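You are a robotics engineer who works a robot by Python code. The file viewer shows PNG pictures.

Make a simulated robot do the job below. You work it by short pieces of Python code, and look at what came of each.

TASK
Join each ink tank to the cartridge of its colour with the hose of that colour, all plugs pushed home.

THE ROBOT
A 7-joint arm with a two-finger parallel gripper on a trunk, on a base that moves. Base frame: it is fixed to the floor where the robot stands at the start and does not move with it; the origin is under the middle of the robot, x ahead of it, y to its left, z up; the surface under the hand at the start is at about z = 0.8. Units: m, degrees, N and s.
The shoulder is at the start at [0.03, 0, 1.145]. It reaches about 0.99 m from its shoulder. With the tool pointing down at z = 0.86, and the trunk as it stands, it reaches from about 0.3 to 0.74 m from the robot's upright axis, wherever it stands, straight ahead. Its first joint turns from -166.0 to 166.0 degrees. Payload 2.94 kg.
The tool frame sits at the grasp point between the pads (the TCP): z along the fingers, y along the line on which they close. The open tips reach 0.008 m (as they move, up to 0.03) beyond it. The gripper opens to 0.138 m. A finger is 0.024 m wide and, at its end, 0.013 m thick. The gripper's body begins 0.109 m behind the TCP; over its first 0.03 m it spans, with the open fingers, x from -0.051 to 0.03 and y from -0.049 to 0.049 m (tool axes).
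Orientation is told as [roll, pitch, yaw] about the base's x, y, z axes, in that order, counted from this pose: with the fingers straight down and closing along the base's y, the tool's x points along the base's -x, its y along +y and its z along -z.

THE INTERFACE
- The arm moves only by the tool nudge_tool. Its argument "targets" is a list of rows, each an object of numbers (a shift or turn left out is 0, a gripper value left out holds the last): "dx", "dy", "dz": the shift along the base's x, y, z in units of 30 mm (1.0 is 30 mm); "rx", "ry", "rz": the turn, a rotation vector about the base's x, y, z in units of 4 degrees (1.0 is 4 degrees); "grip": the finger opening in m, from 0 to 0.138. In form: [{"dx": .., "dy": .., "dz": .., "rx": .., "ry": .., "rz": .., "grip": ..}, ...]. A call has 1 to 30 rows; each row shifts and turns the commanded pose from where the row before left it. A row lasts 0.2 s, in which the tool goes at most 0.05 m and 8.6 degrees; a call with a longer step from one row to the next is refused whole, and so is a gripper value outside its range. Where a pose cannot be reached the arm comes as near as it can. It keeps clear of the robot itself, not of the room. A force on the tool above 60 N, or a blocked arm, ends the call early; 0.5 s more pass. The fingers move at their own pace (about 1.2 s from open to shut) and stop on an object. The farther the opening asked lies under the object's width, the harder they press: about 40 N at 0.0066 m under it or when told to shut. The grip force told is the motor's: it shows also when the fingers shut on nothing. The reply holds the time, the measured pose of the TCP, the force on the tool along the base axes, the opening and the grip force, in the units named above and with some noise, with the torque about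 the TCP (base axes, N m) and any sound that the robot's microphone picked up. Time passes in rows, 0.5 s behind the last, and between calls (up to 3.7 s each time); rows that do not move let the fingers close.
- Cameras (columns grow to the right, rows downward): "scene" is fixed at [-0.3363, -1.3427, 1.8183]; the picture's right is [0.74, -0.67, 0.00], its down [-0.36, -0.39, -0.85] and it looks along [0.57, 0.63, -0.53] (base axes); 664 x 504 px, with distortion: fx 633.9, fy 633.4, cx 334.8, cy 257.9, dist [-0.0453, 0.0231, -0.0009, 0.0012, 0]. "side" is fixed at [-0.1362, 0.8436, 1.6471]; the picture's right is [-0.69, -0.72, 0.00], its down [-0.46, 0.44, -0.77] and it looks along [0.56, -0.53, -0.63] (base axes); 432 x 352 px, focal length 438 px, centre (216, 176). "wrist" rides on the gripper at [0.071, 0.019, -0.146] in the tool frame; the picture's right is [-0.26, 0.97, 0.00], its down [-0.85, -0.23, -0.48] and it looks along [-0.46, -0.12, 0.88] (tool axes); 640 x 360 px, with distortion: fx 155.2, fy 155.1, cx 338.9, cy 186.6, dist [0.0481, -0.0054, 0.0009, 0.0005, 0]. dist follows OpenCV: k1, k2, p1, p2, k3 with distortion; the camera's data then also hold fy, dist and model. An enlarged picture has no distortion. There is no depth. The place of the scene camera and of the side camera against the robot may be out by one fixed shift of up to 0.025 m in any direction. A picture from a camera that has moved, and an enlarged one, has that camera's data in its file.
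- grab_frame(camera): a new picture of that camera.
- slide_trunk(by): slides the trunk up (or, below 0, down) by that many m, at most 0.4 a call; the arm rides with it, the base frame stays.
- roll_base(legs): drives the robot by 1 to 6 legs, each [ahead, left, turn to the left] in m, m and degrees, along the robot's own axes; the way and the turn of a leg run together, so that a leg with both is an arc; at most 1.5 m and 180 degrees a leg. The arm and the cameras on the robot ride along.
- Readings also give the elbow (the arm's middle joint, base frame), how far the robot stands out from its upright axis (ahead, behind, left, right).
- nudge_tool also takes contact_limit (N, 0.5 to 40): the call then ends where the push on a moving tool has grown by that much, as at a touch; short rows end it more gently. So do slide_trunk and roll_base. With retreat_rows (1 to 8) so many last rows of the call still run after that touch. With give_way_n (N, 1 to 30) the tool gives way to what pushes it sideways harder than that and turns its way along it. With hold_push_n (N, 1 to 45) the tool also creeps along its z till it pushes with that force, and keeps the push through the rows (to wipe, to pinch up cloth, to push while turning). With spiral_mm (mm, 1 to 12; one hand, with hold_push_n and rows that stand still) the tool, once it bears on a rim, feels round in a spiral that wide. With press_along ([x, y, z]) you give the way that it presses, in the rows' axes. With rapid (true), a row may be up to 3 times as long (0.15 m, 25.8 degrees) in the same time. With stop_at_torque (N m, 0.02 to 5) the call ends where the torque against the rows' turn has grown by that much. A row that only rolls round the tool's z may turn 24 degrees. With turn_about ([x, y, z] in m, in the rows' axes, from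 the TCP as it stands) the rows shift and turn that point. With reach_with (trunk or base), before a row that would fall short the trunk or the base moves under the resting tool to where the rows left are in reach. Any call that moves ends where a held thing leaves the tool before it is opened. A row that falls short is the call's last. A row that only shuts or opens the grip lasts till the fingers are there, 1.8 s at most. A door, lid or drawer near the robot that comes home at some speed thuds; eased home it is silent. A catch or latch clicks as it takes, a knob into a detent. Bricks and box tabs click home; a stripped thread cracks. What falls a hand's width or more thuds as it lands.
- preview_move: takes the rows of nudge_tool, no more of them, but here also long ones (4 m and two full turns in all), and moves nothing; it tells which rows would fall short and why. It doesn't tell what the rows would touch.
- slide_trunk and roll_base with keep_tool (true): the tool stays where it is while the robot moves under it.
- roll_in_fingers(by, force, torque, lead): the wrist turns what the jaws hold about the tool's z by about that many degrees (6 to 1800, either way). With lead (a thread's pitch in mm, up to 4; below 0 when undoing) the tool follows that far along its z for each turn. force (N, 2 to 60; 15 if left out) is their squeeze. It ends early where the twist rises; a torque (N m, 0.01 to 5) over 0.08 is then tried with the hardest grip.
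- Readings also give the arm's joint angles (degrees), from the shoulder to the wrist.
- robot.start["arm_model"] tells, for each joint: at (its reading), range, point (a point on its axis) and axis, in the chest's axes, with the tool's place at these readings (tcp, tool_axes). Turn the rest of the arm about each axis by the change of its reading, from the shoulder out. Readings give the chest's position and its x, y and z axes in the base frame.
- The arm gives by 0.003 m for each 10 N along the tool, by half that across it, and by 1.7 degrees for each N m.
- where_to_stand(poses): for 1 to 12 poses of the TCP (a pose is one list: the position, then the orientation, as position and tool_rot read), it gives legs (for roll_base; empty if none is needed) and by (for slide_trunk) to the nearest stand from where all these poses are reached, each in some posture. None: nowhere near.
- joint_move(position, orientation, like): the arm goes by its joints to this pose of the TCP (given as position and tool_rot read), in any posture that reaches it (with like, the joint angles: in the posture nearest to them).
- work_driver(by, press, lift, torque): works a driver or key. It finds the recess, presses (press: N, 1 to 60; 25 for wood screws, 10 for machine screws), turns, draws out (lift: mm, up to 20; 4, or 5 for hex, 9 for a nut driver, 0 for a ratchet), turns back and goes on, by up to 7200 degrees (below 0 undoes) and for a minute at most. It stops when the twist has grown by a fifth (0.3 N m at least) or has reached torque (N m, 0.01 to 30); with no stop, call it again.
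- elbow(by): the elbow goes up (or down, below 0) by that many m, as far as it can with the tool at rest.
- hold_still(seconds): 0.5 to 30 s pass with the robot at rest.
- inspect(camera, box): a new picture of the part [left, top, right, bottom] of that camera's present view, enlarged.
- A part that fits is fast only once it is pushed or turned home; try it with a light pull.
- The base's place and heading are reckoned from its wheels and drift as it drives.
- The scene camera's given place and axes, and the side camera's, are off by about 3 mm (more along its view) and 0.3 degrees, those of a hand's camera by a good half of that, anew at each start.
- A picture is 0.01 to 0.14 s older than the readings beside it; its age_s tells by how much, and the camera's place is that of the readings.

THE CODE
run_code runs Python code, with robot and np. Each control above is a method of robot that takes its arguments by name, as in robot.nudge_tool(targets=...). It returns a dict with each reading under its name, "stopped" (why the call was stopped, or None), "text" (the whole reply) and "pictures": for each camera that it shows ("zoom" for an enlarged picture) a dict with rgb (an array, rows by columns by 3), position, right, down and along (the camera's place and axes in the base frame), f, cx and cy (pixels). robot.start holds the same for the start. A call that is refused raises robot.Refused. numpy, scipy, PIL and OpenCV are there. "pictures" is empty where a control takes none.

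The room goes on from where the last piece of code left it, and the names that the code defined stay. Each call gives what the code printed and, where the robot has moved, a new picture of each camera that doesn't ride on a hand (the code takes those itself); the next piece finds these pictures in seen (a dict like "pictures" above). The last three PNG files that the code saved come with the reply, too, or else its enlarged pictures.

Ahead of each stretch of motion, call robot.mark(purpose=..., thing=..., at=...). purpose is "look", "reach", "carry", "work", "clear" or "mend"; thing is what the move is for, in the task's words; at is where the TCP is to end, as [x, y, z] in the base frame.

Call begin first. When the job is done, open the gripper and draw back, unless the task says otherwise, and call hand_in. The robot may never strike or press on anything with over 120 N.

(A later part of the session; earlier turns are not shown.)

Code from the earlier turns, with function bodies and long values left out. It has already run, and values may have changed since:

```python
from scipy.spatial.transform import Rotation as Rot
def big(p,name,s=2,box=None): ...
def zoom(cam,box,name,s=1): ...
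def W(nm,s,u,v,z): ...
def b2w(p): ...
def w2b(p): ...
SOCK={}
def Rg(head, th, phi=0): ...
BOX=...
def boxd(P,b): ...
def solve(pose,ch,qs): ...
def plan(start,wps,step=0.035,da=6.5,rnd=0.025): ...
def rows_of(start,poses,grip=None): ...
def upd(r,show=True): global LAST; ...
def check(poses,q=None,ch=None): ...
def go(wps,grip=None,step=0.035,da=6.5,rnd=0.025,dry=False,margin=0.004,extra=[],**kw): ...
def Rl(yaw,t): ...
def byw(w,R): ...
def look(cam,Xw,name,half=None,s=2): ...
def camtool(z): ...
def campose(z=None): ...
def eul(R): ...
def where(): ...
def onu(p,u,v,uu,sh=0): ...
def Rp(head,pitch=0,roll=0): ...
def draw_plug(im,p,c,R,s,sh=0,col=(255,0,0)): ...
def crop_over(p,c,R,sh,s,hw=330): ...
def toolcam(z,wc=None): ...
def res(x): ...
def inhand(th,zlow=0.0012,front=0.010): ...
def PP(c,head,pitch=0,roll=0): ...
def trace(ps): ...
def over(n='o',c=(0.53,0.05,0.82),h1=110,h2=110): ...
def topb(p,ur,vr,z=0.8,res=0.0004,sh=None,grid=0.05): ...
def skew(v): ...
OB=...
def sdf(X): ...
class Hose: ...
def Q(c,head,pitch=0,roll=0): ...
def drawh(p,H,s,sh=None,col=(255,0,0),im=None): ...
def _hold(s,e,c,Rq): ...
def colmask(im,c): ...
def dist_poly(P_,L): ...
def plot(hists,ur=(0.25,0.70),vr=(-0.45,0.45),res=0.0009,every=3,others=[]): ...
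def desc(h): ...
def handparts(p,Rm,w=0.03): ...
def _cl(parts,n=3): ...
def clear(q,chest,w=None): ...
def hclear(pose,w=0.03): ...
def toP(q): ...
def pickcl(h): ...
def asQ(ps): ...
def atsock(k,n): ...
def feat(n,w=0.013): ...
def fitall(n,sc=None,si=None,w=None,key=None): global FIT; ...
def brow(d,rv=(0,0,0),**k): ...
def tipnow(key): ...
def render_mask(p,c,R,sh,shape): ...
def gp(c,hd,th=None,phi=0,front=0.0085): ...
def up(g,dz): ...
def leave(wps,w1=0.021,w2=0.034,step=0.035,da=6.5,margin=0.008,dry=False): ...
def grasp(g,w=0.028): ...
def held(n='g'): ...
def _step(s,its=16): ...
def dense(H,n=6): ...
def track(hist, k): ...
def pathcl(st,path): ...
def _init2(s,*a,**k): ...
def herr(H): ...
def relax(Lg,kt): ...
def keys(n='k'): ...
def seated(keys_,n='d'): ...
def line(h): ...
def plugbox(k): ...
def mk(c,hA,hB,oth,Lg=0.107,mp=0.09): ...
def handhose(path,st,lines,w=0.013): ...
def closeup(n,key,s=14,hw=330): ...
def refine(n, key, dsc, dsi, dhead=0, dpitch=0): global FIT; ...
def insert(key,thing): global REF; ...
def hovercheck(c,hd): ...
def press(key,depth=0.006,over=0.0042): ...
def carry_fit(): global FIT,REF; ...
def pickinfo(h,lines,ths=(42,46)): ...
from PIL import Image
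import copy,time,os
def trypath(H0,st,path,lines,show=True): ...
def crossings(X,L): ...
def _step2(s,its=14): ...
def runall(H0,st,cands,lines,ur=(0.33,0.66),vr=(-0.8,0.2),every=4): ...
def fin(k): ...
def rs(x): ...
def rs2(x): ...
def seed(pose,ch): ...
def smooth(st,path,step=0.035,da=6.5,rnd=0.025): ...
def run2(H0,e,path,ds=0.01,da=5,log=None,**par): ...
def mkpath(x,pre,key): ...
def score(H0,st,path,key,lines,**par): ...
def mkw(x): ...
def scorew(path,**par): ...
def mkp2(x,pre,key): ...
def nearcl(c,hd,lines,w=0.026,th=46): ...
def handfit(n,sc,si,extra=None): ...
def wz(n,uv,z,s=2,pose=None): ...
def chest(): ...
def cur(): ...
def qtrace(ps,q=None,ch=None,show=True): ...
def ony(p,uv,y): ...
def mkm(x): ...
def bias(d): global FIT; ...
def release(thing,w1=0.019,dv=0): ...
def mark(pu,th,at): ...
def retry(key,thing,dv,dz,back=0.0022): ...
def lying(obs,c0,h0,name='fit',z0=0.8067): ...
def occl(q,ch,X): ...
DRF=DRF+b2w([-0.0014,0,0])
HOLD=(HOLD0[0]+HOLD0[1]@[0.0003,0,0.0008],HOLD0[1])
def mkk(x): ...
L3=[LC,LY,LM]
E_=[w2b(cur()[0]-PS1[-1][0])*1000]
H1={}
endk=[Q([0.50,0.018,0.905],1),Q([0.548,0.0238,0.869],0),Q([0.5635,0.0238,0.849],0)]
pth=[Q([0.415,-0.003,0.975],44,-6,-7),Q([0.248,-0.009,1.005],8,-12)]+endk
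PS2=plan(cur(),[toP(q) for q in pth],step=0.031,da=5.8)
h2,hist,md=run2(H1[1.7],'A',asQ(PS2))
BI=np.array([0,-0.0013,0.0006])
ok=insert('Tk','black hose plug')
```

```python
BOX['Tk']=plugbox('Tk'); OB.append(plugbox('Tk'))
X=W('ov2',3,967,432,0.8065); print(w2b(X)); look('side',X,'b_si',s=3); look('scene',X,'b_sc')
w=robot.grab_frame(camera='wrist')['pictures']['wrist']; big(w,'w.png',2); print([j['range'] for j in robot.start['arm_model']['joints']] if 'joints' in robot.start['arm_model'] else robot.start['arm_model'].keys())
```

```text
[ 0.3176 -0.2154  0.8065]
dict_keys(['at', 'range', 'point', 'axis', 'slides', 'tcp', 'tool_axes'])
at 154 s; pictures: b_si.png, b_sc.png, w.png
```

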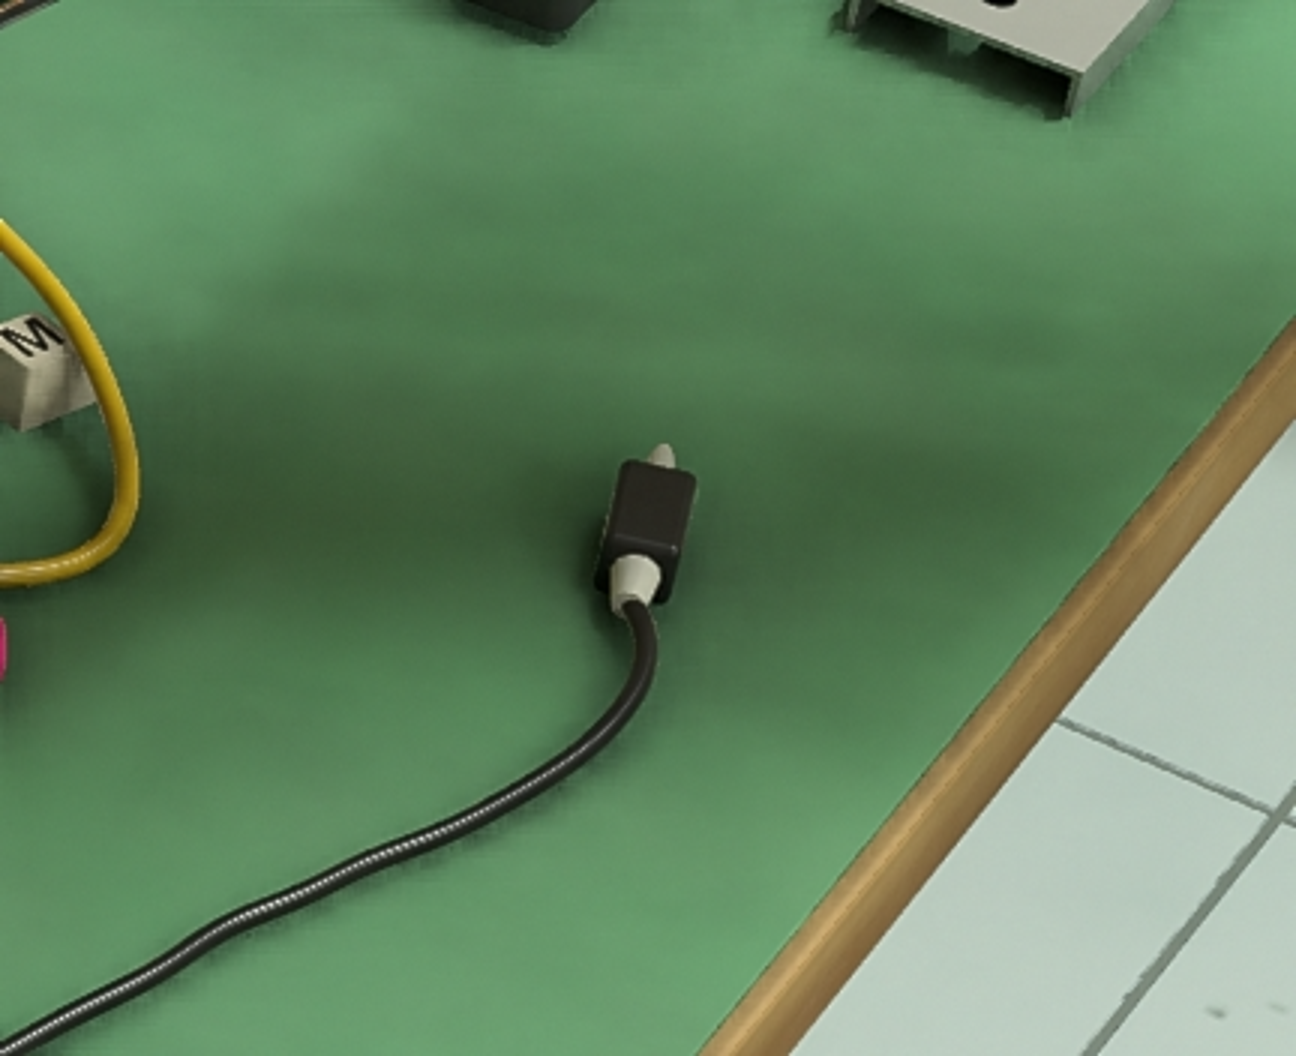

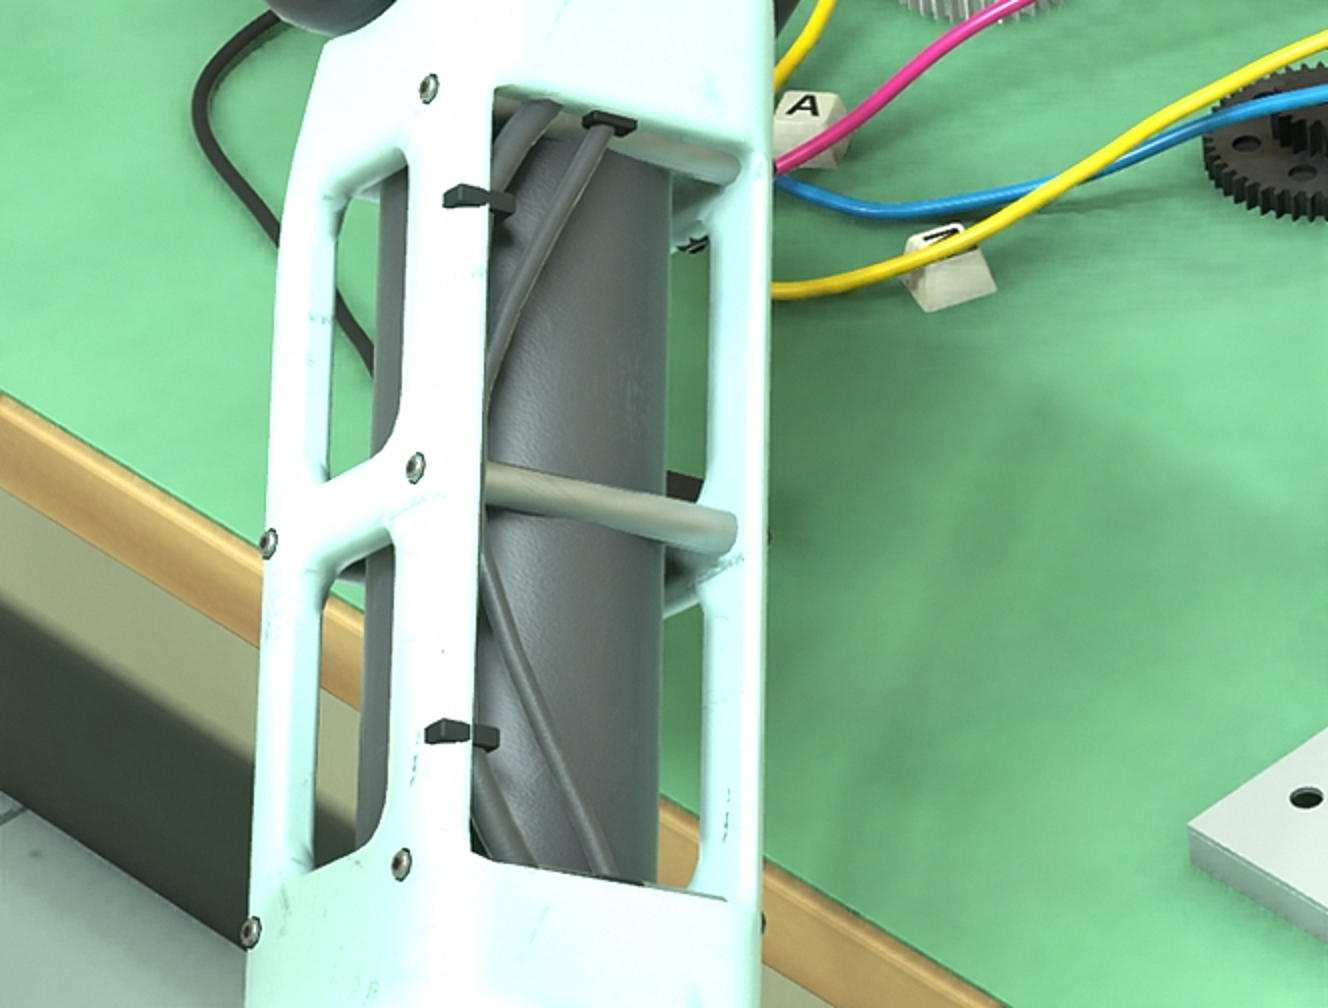

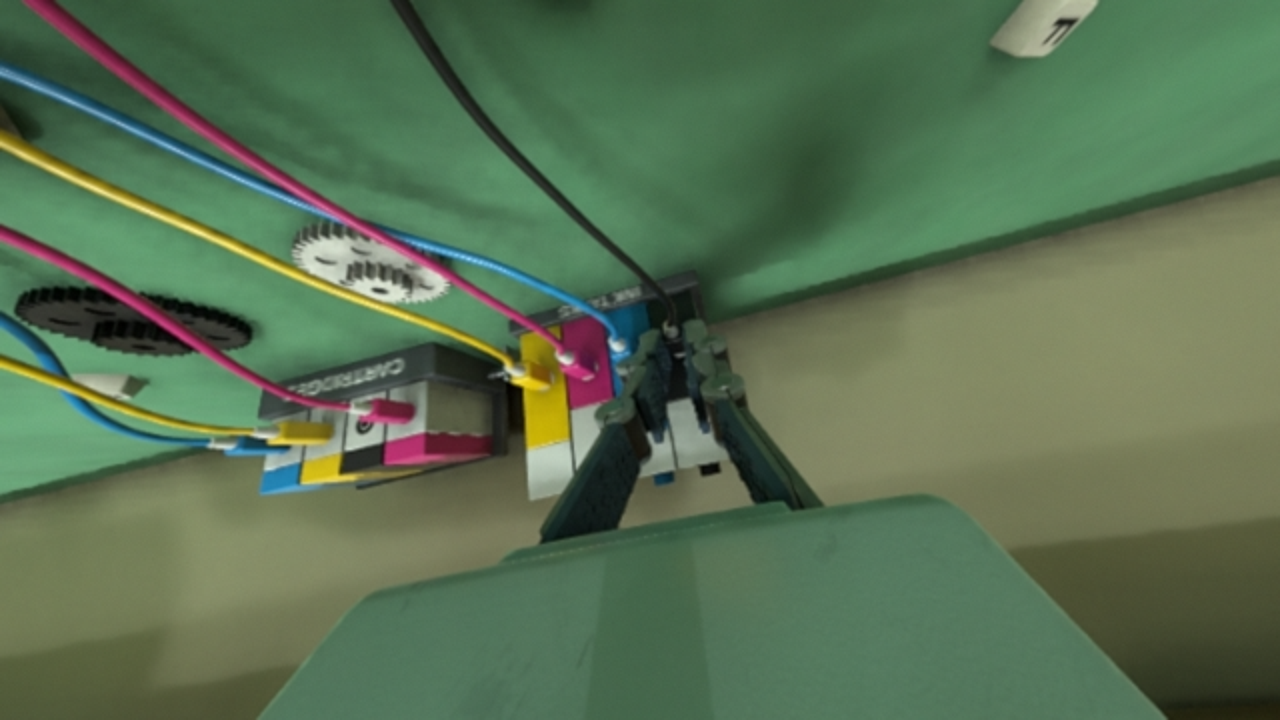

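```python
cB,hB=lying([('b_si',3,{'tip':(665,449),'tail':(629,604)})],(0.317,-0.215),-66,z0=0.8062)
DRF=DRF+b2w([0.0015,0.0,0]); OFF=np.array([0,0,-0.0003]); print(robot.start['arm_model']['range'])
for th in (46,43,40):
    g=up(gp(cB,hB,th,front=0.0088),-0.0004)
    wp=[(b2w([0.50,-0.03,0.905]),Rg(-12,th-2)),(b2w([0.35,-0.165,0.875]),Rg(hB*0.8,th-1)),up(g,0.018)]
    ps=leave(wp,w1=0.019,w2=0.028,dry=True); qs_,e_,c_=qtrace(ps+[g],show=False); print(th,qs_[-1].round(),qs_[:,5].max().round())
    HOLD_=HOLD; HOLD=inhand(th,0.0012,0.0088)
    ps=plan(g,[toP(q) for q in [Q(cB+[0.0,0,0.03],hB+3),Q([0.39,-0.23,0.92],-30,-5),Q([0.49,-0.21,0.93],-3,-6),Q([0.548,-0.208,0.869],0)]+fin('Ck')]); q4,e4,c4=qtrace(ps,qs_[-1],show=False); print('   ',q4[-1].round(),e4[:,0].min().round(3),min(c4[:-3]),clear(q4[-1],chest(),0.013),occl(q4[-2],chest(),b2w(SOCK['Ck']))); HOLD=HOLD_
```

```text
plug [ 0.3175 -0.2141  0.8062] head -72.7 pitch -0.2 [ 0.  -0.1 -0.   0.1 -0.  -0.2]
[[-164.0, 164.0], [-84.0, 118.0], [-147.0, 147.0], [2.0, 147.0], [-164.0, 164.0], [-115.0, 115.0], [-172.0, 172.0]]
model: n 18 q end [-47  35  39  82 -43 112 153] err 0.0000 [(0.012, ('knuckle', 'Tc')), (0.015, ('knuckle', 'Tk')), (0.023, ('knuckle', 'tanks')), (0.071, ('body', 'shelf'))]
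every row is in reach
46 [-47.  36.  39.  84. -43. 110. 154.] 112.0
    [-15.  19.  41. 101. -65.  46.  82.] 0.081 (0.062, 'body', 'shelf') [(0.012, 'knuckle', 'Cm'), (0.012, 'knuckle', 'Cy'), (0.018, 'knuckle', 'cart')] [np.float64(0.135), np.float64(0.24)]
model: n 18 q end [-45  34  41  83 -42 110 152] err 0.0000 [(0.012, ('knuckle', 'Tc')), (0.015, ('knuckle', 'Tk')), (0.023, ('knuckle', 'tanks')), (0.064, ('body', 'shelf'))]
every row is in reach
43 [-45.  35.  40.  85. -42. 108. 154.] 110.0
    [-13.  20.  43.  98. -61.  48.  77.] 0.088 (0.055, 'body', 'shelf') [(0.013, 'knuckle', 'Cm'), (0.013, 'knuckle', 'Cy'), (0.017, 'knuckle', 'cart')] [np.float64(0.128), np.float64(0.238)]
model: n 18 q end [-43  32  42  84 -41 108 152] err 0.0000 [(0.012, ('knuckle', 'Tc')), (0.015, ('knuckle', 'Tk')), (0.023, ('knuckle', 'tanks')), (0.057, ('body', 'shelf'))]
every row is in reach
40 [-43.  33.  42.  86. -41. 105. 153.] 108.0
    [-11.  22.  45.  95. -57.  51.  73.] 0.093 (0.048, 'body', 'shelf') [(0.013, 'knuckle', 'Cm'), (0.013, 'knuckle', 'Cy'), (0.015, 'knuckle', 'cart')] [np.float64(0.119), np.float64(0.236)]
at 154 s; pictures: scene, side, fit.png
```

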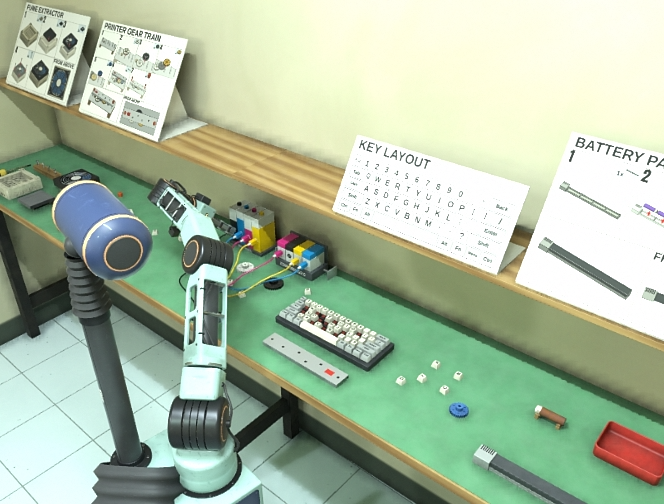

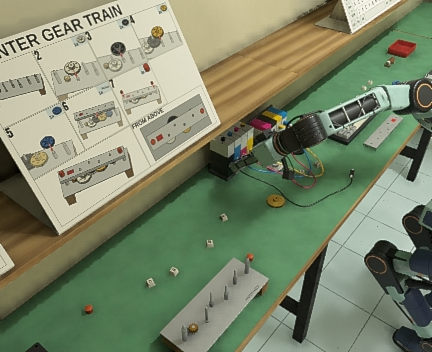

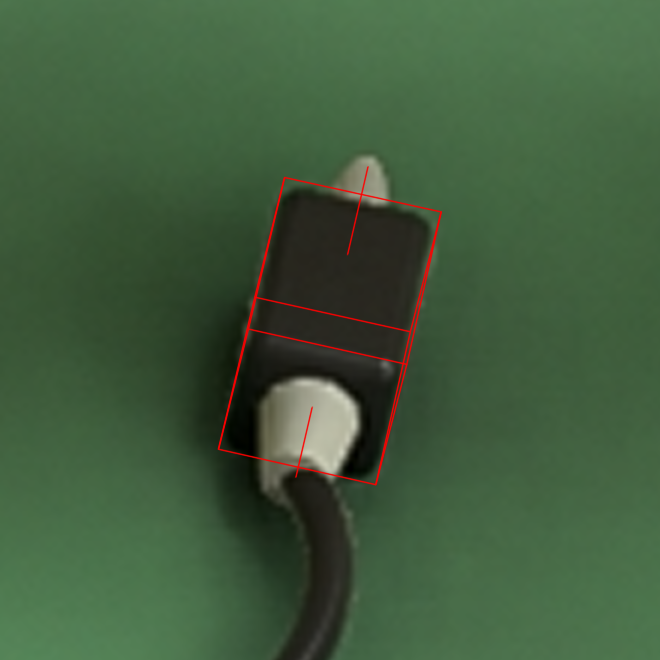

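```python
th=43; g=up(gp(cB,hB,th,front=0.0085),-0.0004)
wp=[(b2w([0.50,-0.03,0.905]),Rg(-12,th-1)),(b2w([0.35,-0.165,0.873]),Rg(hB*0.8,th-1)),up(g,0.018)]
r=release('black hose plug',w1=0.020,dv=0.0012); assert r['stopped'] is None
HOLD=inhand(th,0.0008,0.0085); ps=plan(cur(),wp); print(handhose(asQ(ps),asQ([cur()])[0],L3,0.028))
mark('reach','black hose plug',g[0]); r=go(wp,grip=0.028,margin=0.018); E_=[w2b(cur()[0]-ps[-1][0])*1000]; print(E_); hovercheck(cB,hB); seated(['Tk','Tc','Tm','Ty'])
look('scene',b2w(cB),'b_sc')
```

```text
stop None | t 155.4 uvz [0.5452 0.0177 0.8952] head,phi,-th [  0.    0.2 -46.2] F [0.1 1.1 0.2] w 0.0199 gf 0.0 
   q [-45.4, 49.1, 46.7, 53.1, -78.4, 76.6, 79.0] chest [0.0547, -0.5004, 0.8455] [(0.039, 'knuckle', 'tanks'), (0.04, 'knuckle', 'Tc'), (0.043, 'knuckle', 'Tk')]
   joints allow a turn about the tool's z of : [90.0, -250.0]
   stops so far : 1
0.02
model: n 14 q end [-44  34  43  83 -43 110 153] err 0.0000 [(0.046, ('knuckle', 'Tk')), (0.047, ('knuckle', 'Tc')), (0.047, ('knuckle', 'tanks')), (0.062, ('knuckle', 'Tm'))]
preview: every row is in reach
stop None | t 158.5 uvz [ 0.3095 -0.1995  0.8484] head,phi,-th [-72.4   0.  -43. ] F [-0.1  0.3 -0.1] w 0.0283 gf 0.1 
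   q [-51.9, 31.3, 29.1, 83.1, -38.2, 106.6, 148.2] chest [0.0547, -0.5005, 0.8459] [(0.091, 'cam', 'bench'), (0.108, 'body', 'bench'), (0.144, 'neck', 'bench')]
   joints allow a turn about the tool's z of : [30.0, -330.0]
   stops so far : 1
[array([ 1.0753, -0.1819, -0.7084])]
at 158 s; pictures: scene, side, hov.png, d_seat.png, b_sc.png
```

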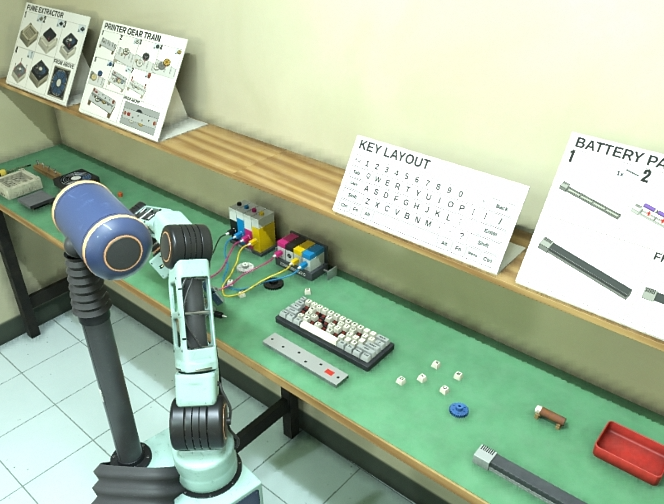

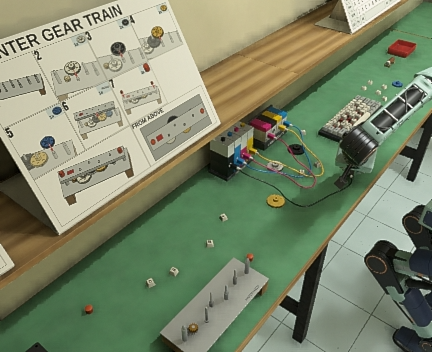

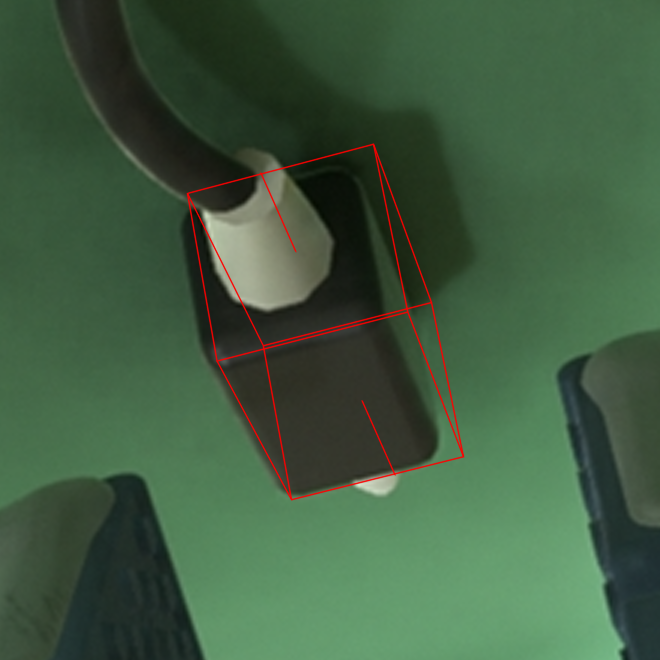

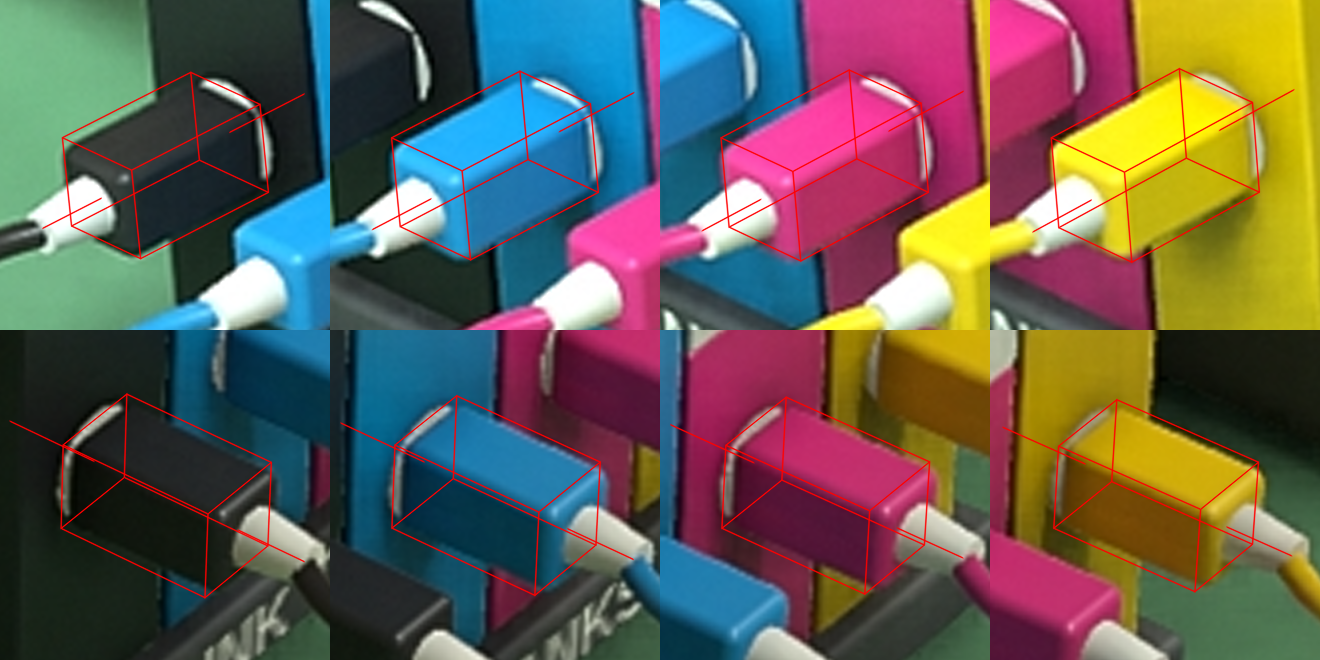

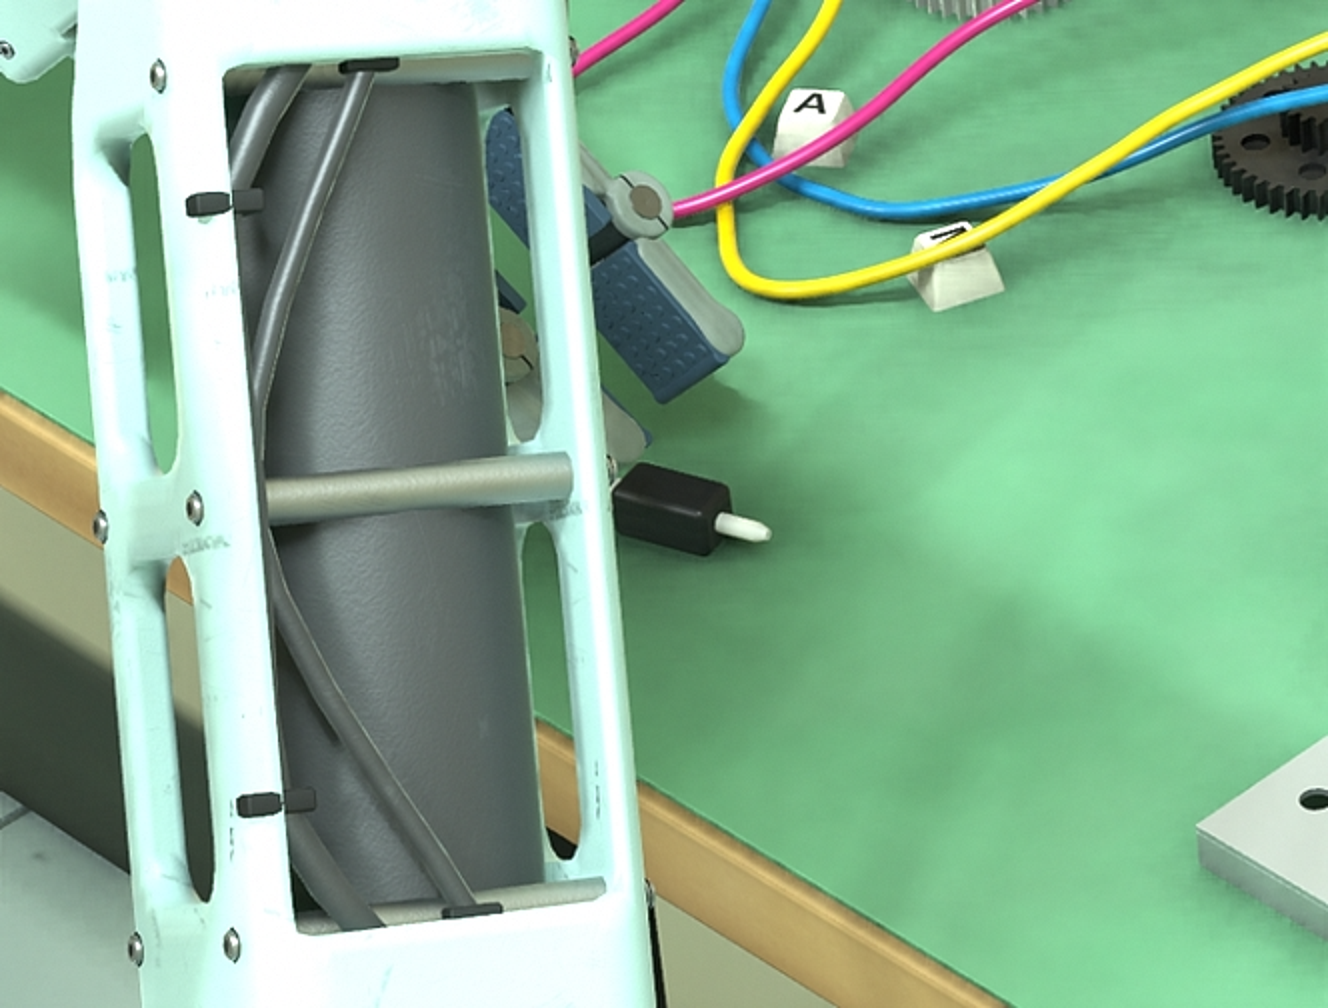

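```python
cB2=cB+Rot.from_euler('z',hB,degrees=True).apply([0.0003,-0.0011,0])
g=up(gp(cB2,hB+0.4,th,front=0.0085),-0.0004); r=grasp(g); E_.append(w2b(cur()[0]-g[0])*1000); print(E_); held()
qB=asQ([cur()])[0]; c=qB[0]
h3,_,_=run2(h2,'B',[Q([0.33,-0.22,0.807],-60),qB],ds=0.006,mu=1.0); h3,_,_=run2(h3,'A',fin('Tk')[1:])
z2=zoom('side',[235,125,385,247],'ov2'); Image.fromarray(drawh(z2,line(h3),3)).save('ov2.png')
endC=[Q([0.548,-0.2081,0.869],0),Q([0.5645,-0.2081,0.8488],0)]
C3={'a':[Q(c+[0.003,-0.002,0.03],hB+4),Q([0.39,-0.23,0.92],-32,-6),Q([0.49,-0.21,0.93],-4,-6)]+endC,
    'b':[Q(c+[0.003,-0.002,0.03],hB+4),Q([0.38,-0.225,0.93],-32,-8),Q([0.48,-0.205,0.975],-4,-8),Q([0.527,-0.208,0.915],0,-2)]+endC,
    'c':[Q(c+[0.003,-0.002,0.03],hB+4),Q([0.38,-0.24,0.94],-35,-8),Q([0.475,-0.235,0.995],-8,-8),Q([0.527,-0.212,0.92],0,-2)]+endC,
    'd':[Q(c+[0.003,-0.002,0.03],hB+4),Q([0.39,-0.205,0.91],-32,-6),Q([0.50,-0.185,0.935],-4,-6)]+endC}
ims=[]
for k,pth in C3.items():
    ps=plan(cur(),[toP(q) for q in pth],step=0.03); qs_,e_,c_=qtrace(ps,show=False); print(k,len(ps),e_[:,0].min().round(3),qs_[-1].round(),min(c_))
    h,hist,md=run2(h3,'B',asQ(ps)+fin('Ck')[1:]); print('   ',md,'\n  A',track(hist,'A')[::3])
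    ims.append(plot([hist],ur=(0.26,0.62),vr=(-0.3,0.07),res=0.0007,every=2,others=L3))
Image.fromarray(np.vstack([np.hstack(ims[:2]),np.hstack(ims[2:])])).save('pl.png')
```

```text
model: n 4 q end [-52  32  29  85 -38 104 150] err 0.0000 [(0.074, ('cam', 'bench')), (0.09, ('body', 'bench')), (0.127, ('neck', 'bench'))]
preview: every row is in reach
stop None | t 159.7 uvz [ 0.3087 -0.1995  0.832 ] head,phi,-th [-72.5  -0.1 -43. ] F [-1.   0.9 -0.5] w 0.0283 gf 0.1 
   q [-52.1, 32.1, 28.9, 84.7, -38.0, 104.7, 149.5] chest [0.0547, -0.5005, 0.8459] [(0.075, 'cam', 'bench'), (0.091, 'body', 'bench'), (0.127, 'neck', 'bench')]
   joints allow a turn about the tool's z of : [30.0, -330.0]
   stops so far : 1
stop None | t 160.4 uvz [ 0.3087 -0.1996  0.832 ] head,phi,-th [-72.5  -0.1 -43. ] F [-0.1  0.   0.3] w 0.0134 gf 39.7 
   q [-52.1, 32.1, 28.9, 84.7, -38.0, 104.7, 149.5] chest [0.0547, -0.5005, 0.8459] [(0.075, 'cam', 'bench'), (0.091, 'body', 'bench'), (0.127, 'neck', 'bench')]
   mean force : [-0.1, 0.19, -0.03]
   joints allow a turn about the tool's z of : [30.0, -330.0]
   stops so far : 1
[array([ 1.0753, -0.1819, -0.7084]), array([0.9014, 0.7447, 0.5116])]
a 17 0.081 [-25.  15.  28. 101. -54.  44.  76.] (0.027, 'knuckle', 'Cm')
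    {'A': 0.001} 
  A [(-110, 3), (-104, 11), (-100, 20), (-92, 32), (-84, 44), (-76, 59), (-68, 65), (-59, 70), (-48, 73), (-38, 69), (-28, 60), (-19, 49), (-12, 35), (-6, 23), (-4, 18), (-2, 18)]
b 18 0.08 [-26.  15.  28. 101. -54.  44.  76.] (0.027, 'knuckle', 'Cm')
    {'A': 0.001} 
  A [(-110, 3), (-105, 12), (-101, 22), (-94, 34), (-88, 53), (-82, 70), (-75, 80), (-66, 90), (-55, 102), (-43, 106), (-32, 98), (-24, 77), (-18, 59), (-14, 41), (-10, 25), (-5, 18), (-3, 18)]
c 18 0.071 [-27.  15.  26. 101. -54.  44.  76.] (0.027, 'knuckle', 'Cm')
    {'A': 0.001} 
  A [(-110, 3), (-105, 9), (-100, 19), (-94, 30), (-87, 42), (-83, 59), (-77, 73), (-69, 84), (-60, 97), (-50, 104), (-40, 108), (-33, 100), (-27, 83), (-22, 62), (-18, 48), (-13, 34), (-9, 22), (-5, 18), (-2, 18)]
d 17 0.101 [-23.  15.  30. 101. -55.  44.  76.] (0.027, 'knuckle', 'Cm')
    {'A': 0.001} 
  A [(-110, 3), (-105, 11), (-101, 25), (-96, 39), (-90, 52), (-80, 66), (-69, 77), (-55, 86), (-40, 90), (-26, 85), (-17, 71), (-11, 49), (-7, 32), (-4, 19), (-3, 18)]
at 160 s; pictures: scene, side, fit.png, ov2.png, pl.png
```

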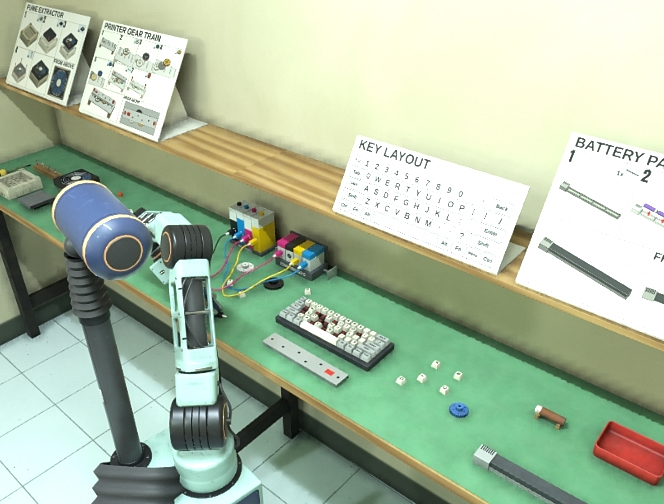

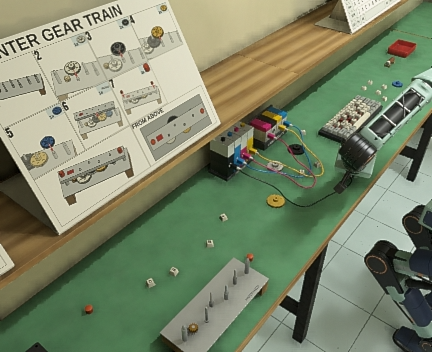

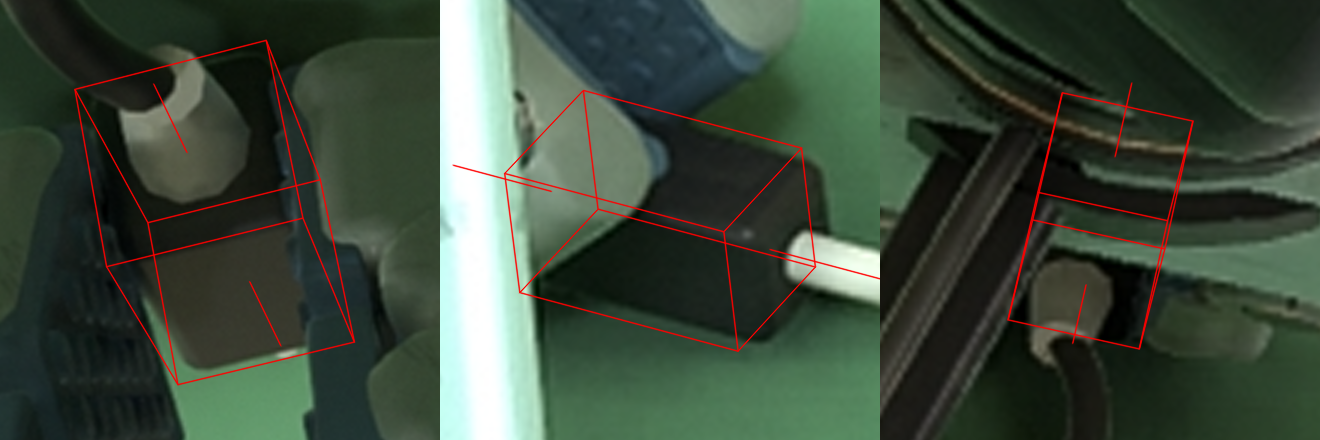

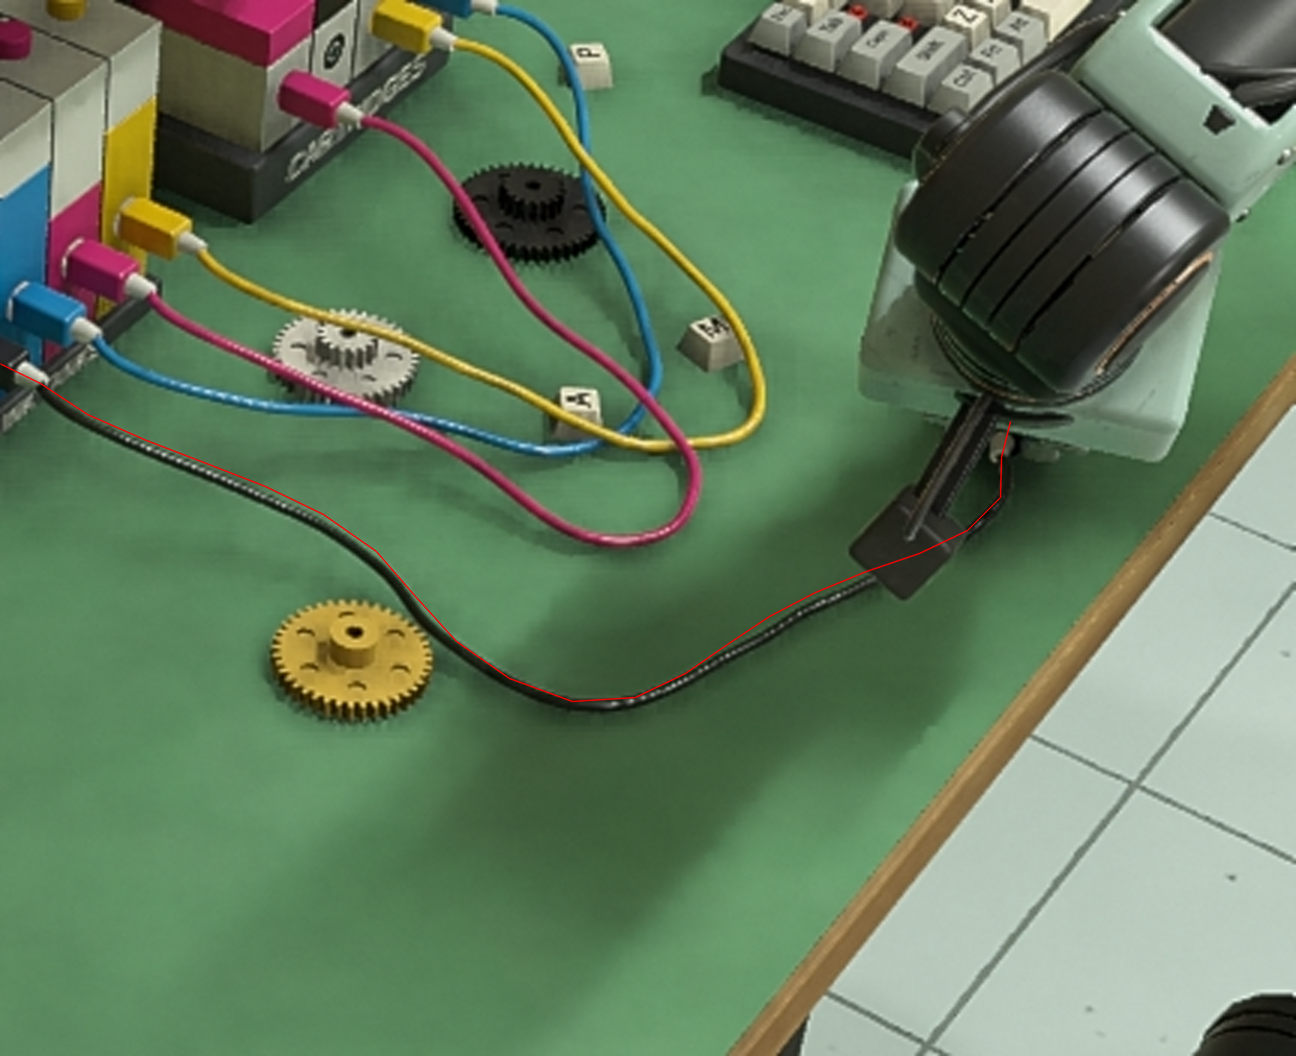

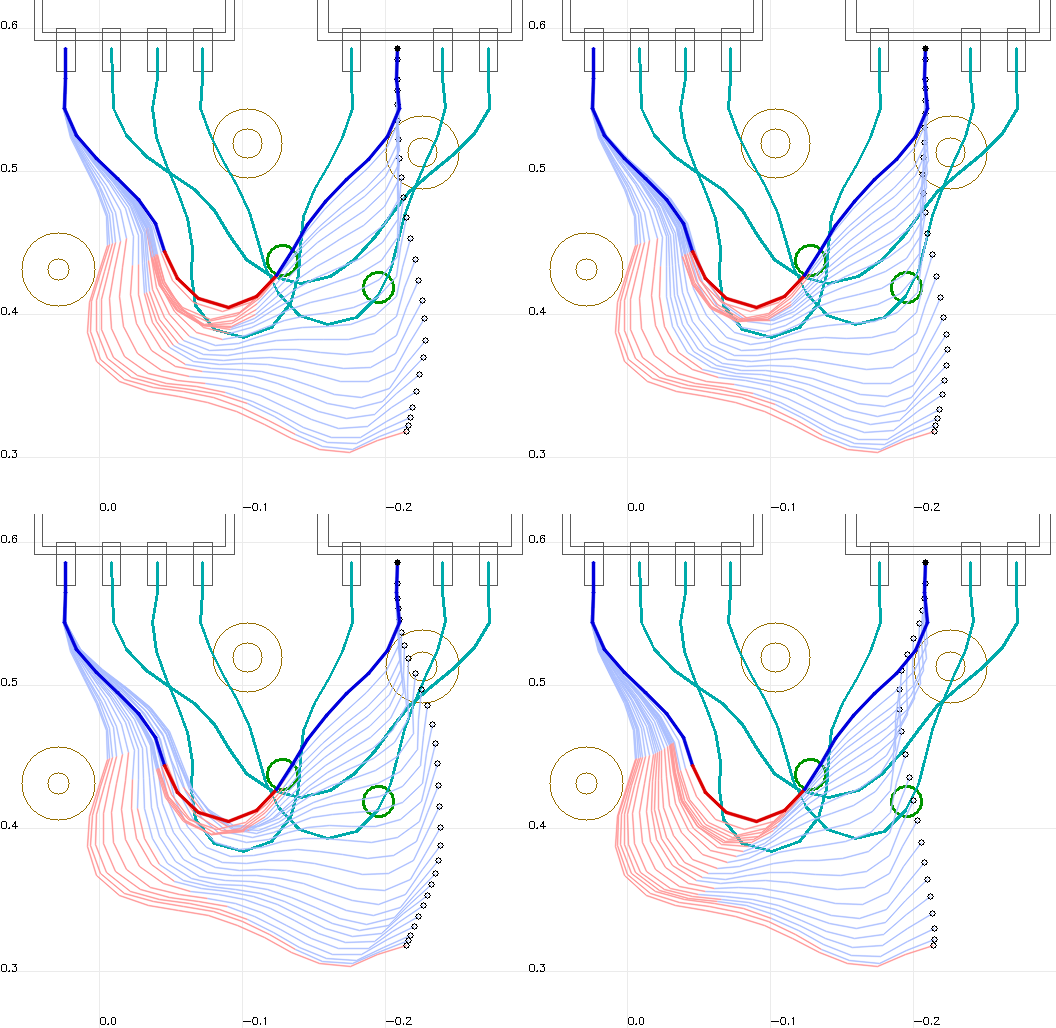

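```python
HOLD=(HOLD[0]+HOLD[1]@[0.0003,0,-0.0004],HOLD[1])
pth=[Q(c+[0.003,-0.002,0.03],hB+4),Q([0.38,-0.232,0.935],-33,-7),Q([0.478,-0.218,0.98],-5,-6),Q([0.527,-0.209,0.917],0,-2)]+endC
ps=plan(cur(),[toP(q) for q in pth],step=0.03)
mark('carry','black hose plug',ps[-1][0]); r=go([toP(q) for q in pth],step=0.03,margin=0.02); E_.append(w2b(cur()[0]-ps[-1][0])*1000); e=np.cumsum([[0,0,0]]+E_,axis=0); print(e,e[-1]-e.mean(0)); atsock('Ck','i1')
```

```text
model: n 18 q end [-26  15  27 101 -54  44  76] err 0.0000 [(0.027, ('knuckle', 'Cm')), (0.027, ('knuckle', 'Cy')), (0.039, ('body', 'shelf')), (0.039, ('knuckle', 'cart'))]
preview: every row is in reach
stop None | t 164.5 uvz [ 0.5398 -0.2133  0.8739] head,phi,-th [  0.1   0.1 -42.8] F [-0.2  0.8  0.2] w 0.0134 gf 39.4 
   q [-28.5, 14.3, 24.0, 101.3, -52.1, 43.0, 74.4] chest [0.0547, -0.5005, 0.8459] [(0.029, 'knuckle', 'Cm'), (0.029, 'knuckle', 'Cy'), (0.04, 'knuckle', 'cart')]
   joints allow a turn about the tool's z of : [100.0, -250.0]
   stops so far : 1
[[ 0.      0.      0.    ]
 [ 1.0753 -0.1819 -0.7084]
 [ 1.9768  0.5627 -0.1968]
 [ 1.2896  1.3409  0.0214]] [0.2042 0.9104 0.2423]
at 164 s; pictures: scene, side, i1_sc.png, i1_si.png, i1_w.png
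```

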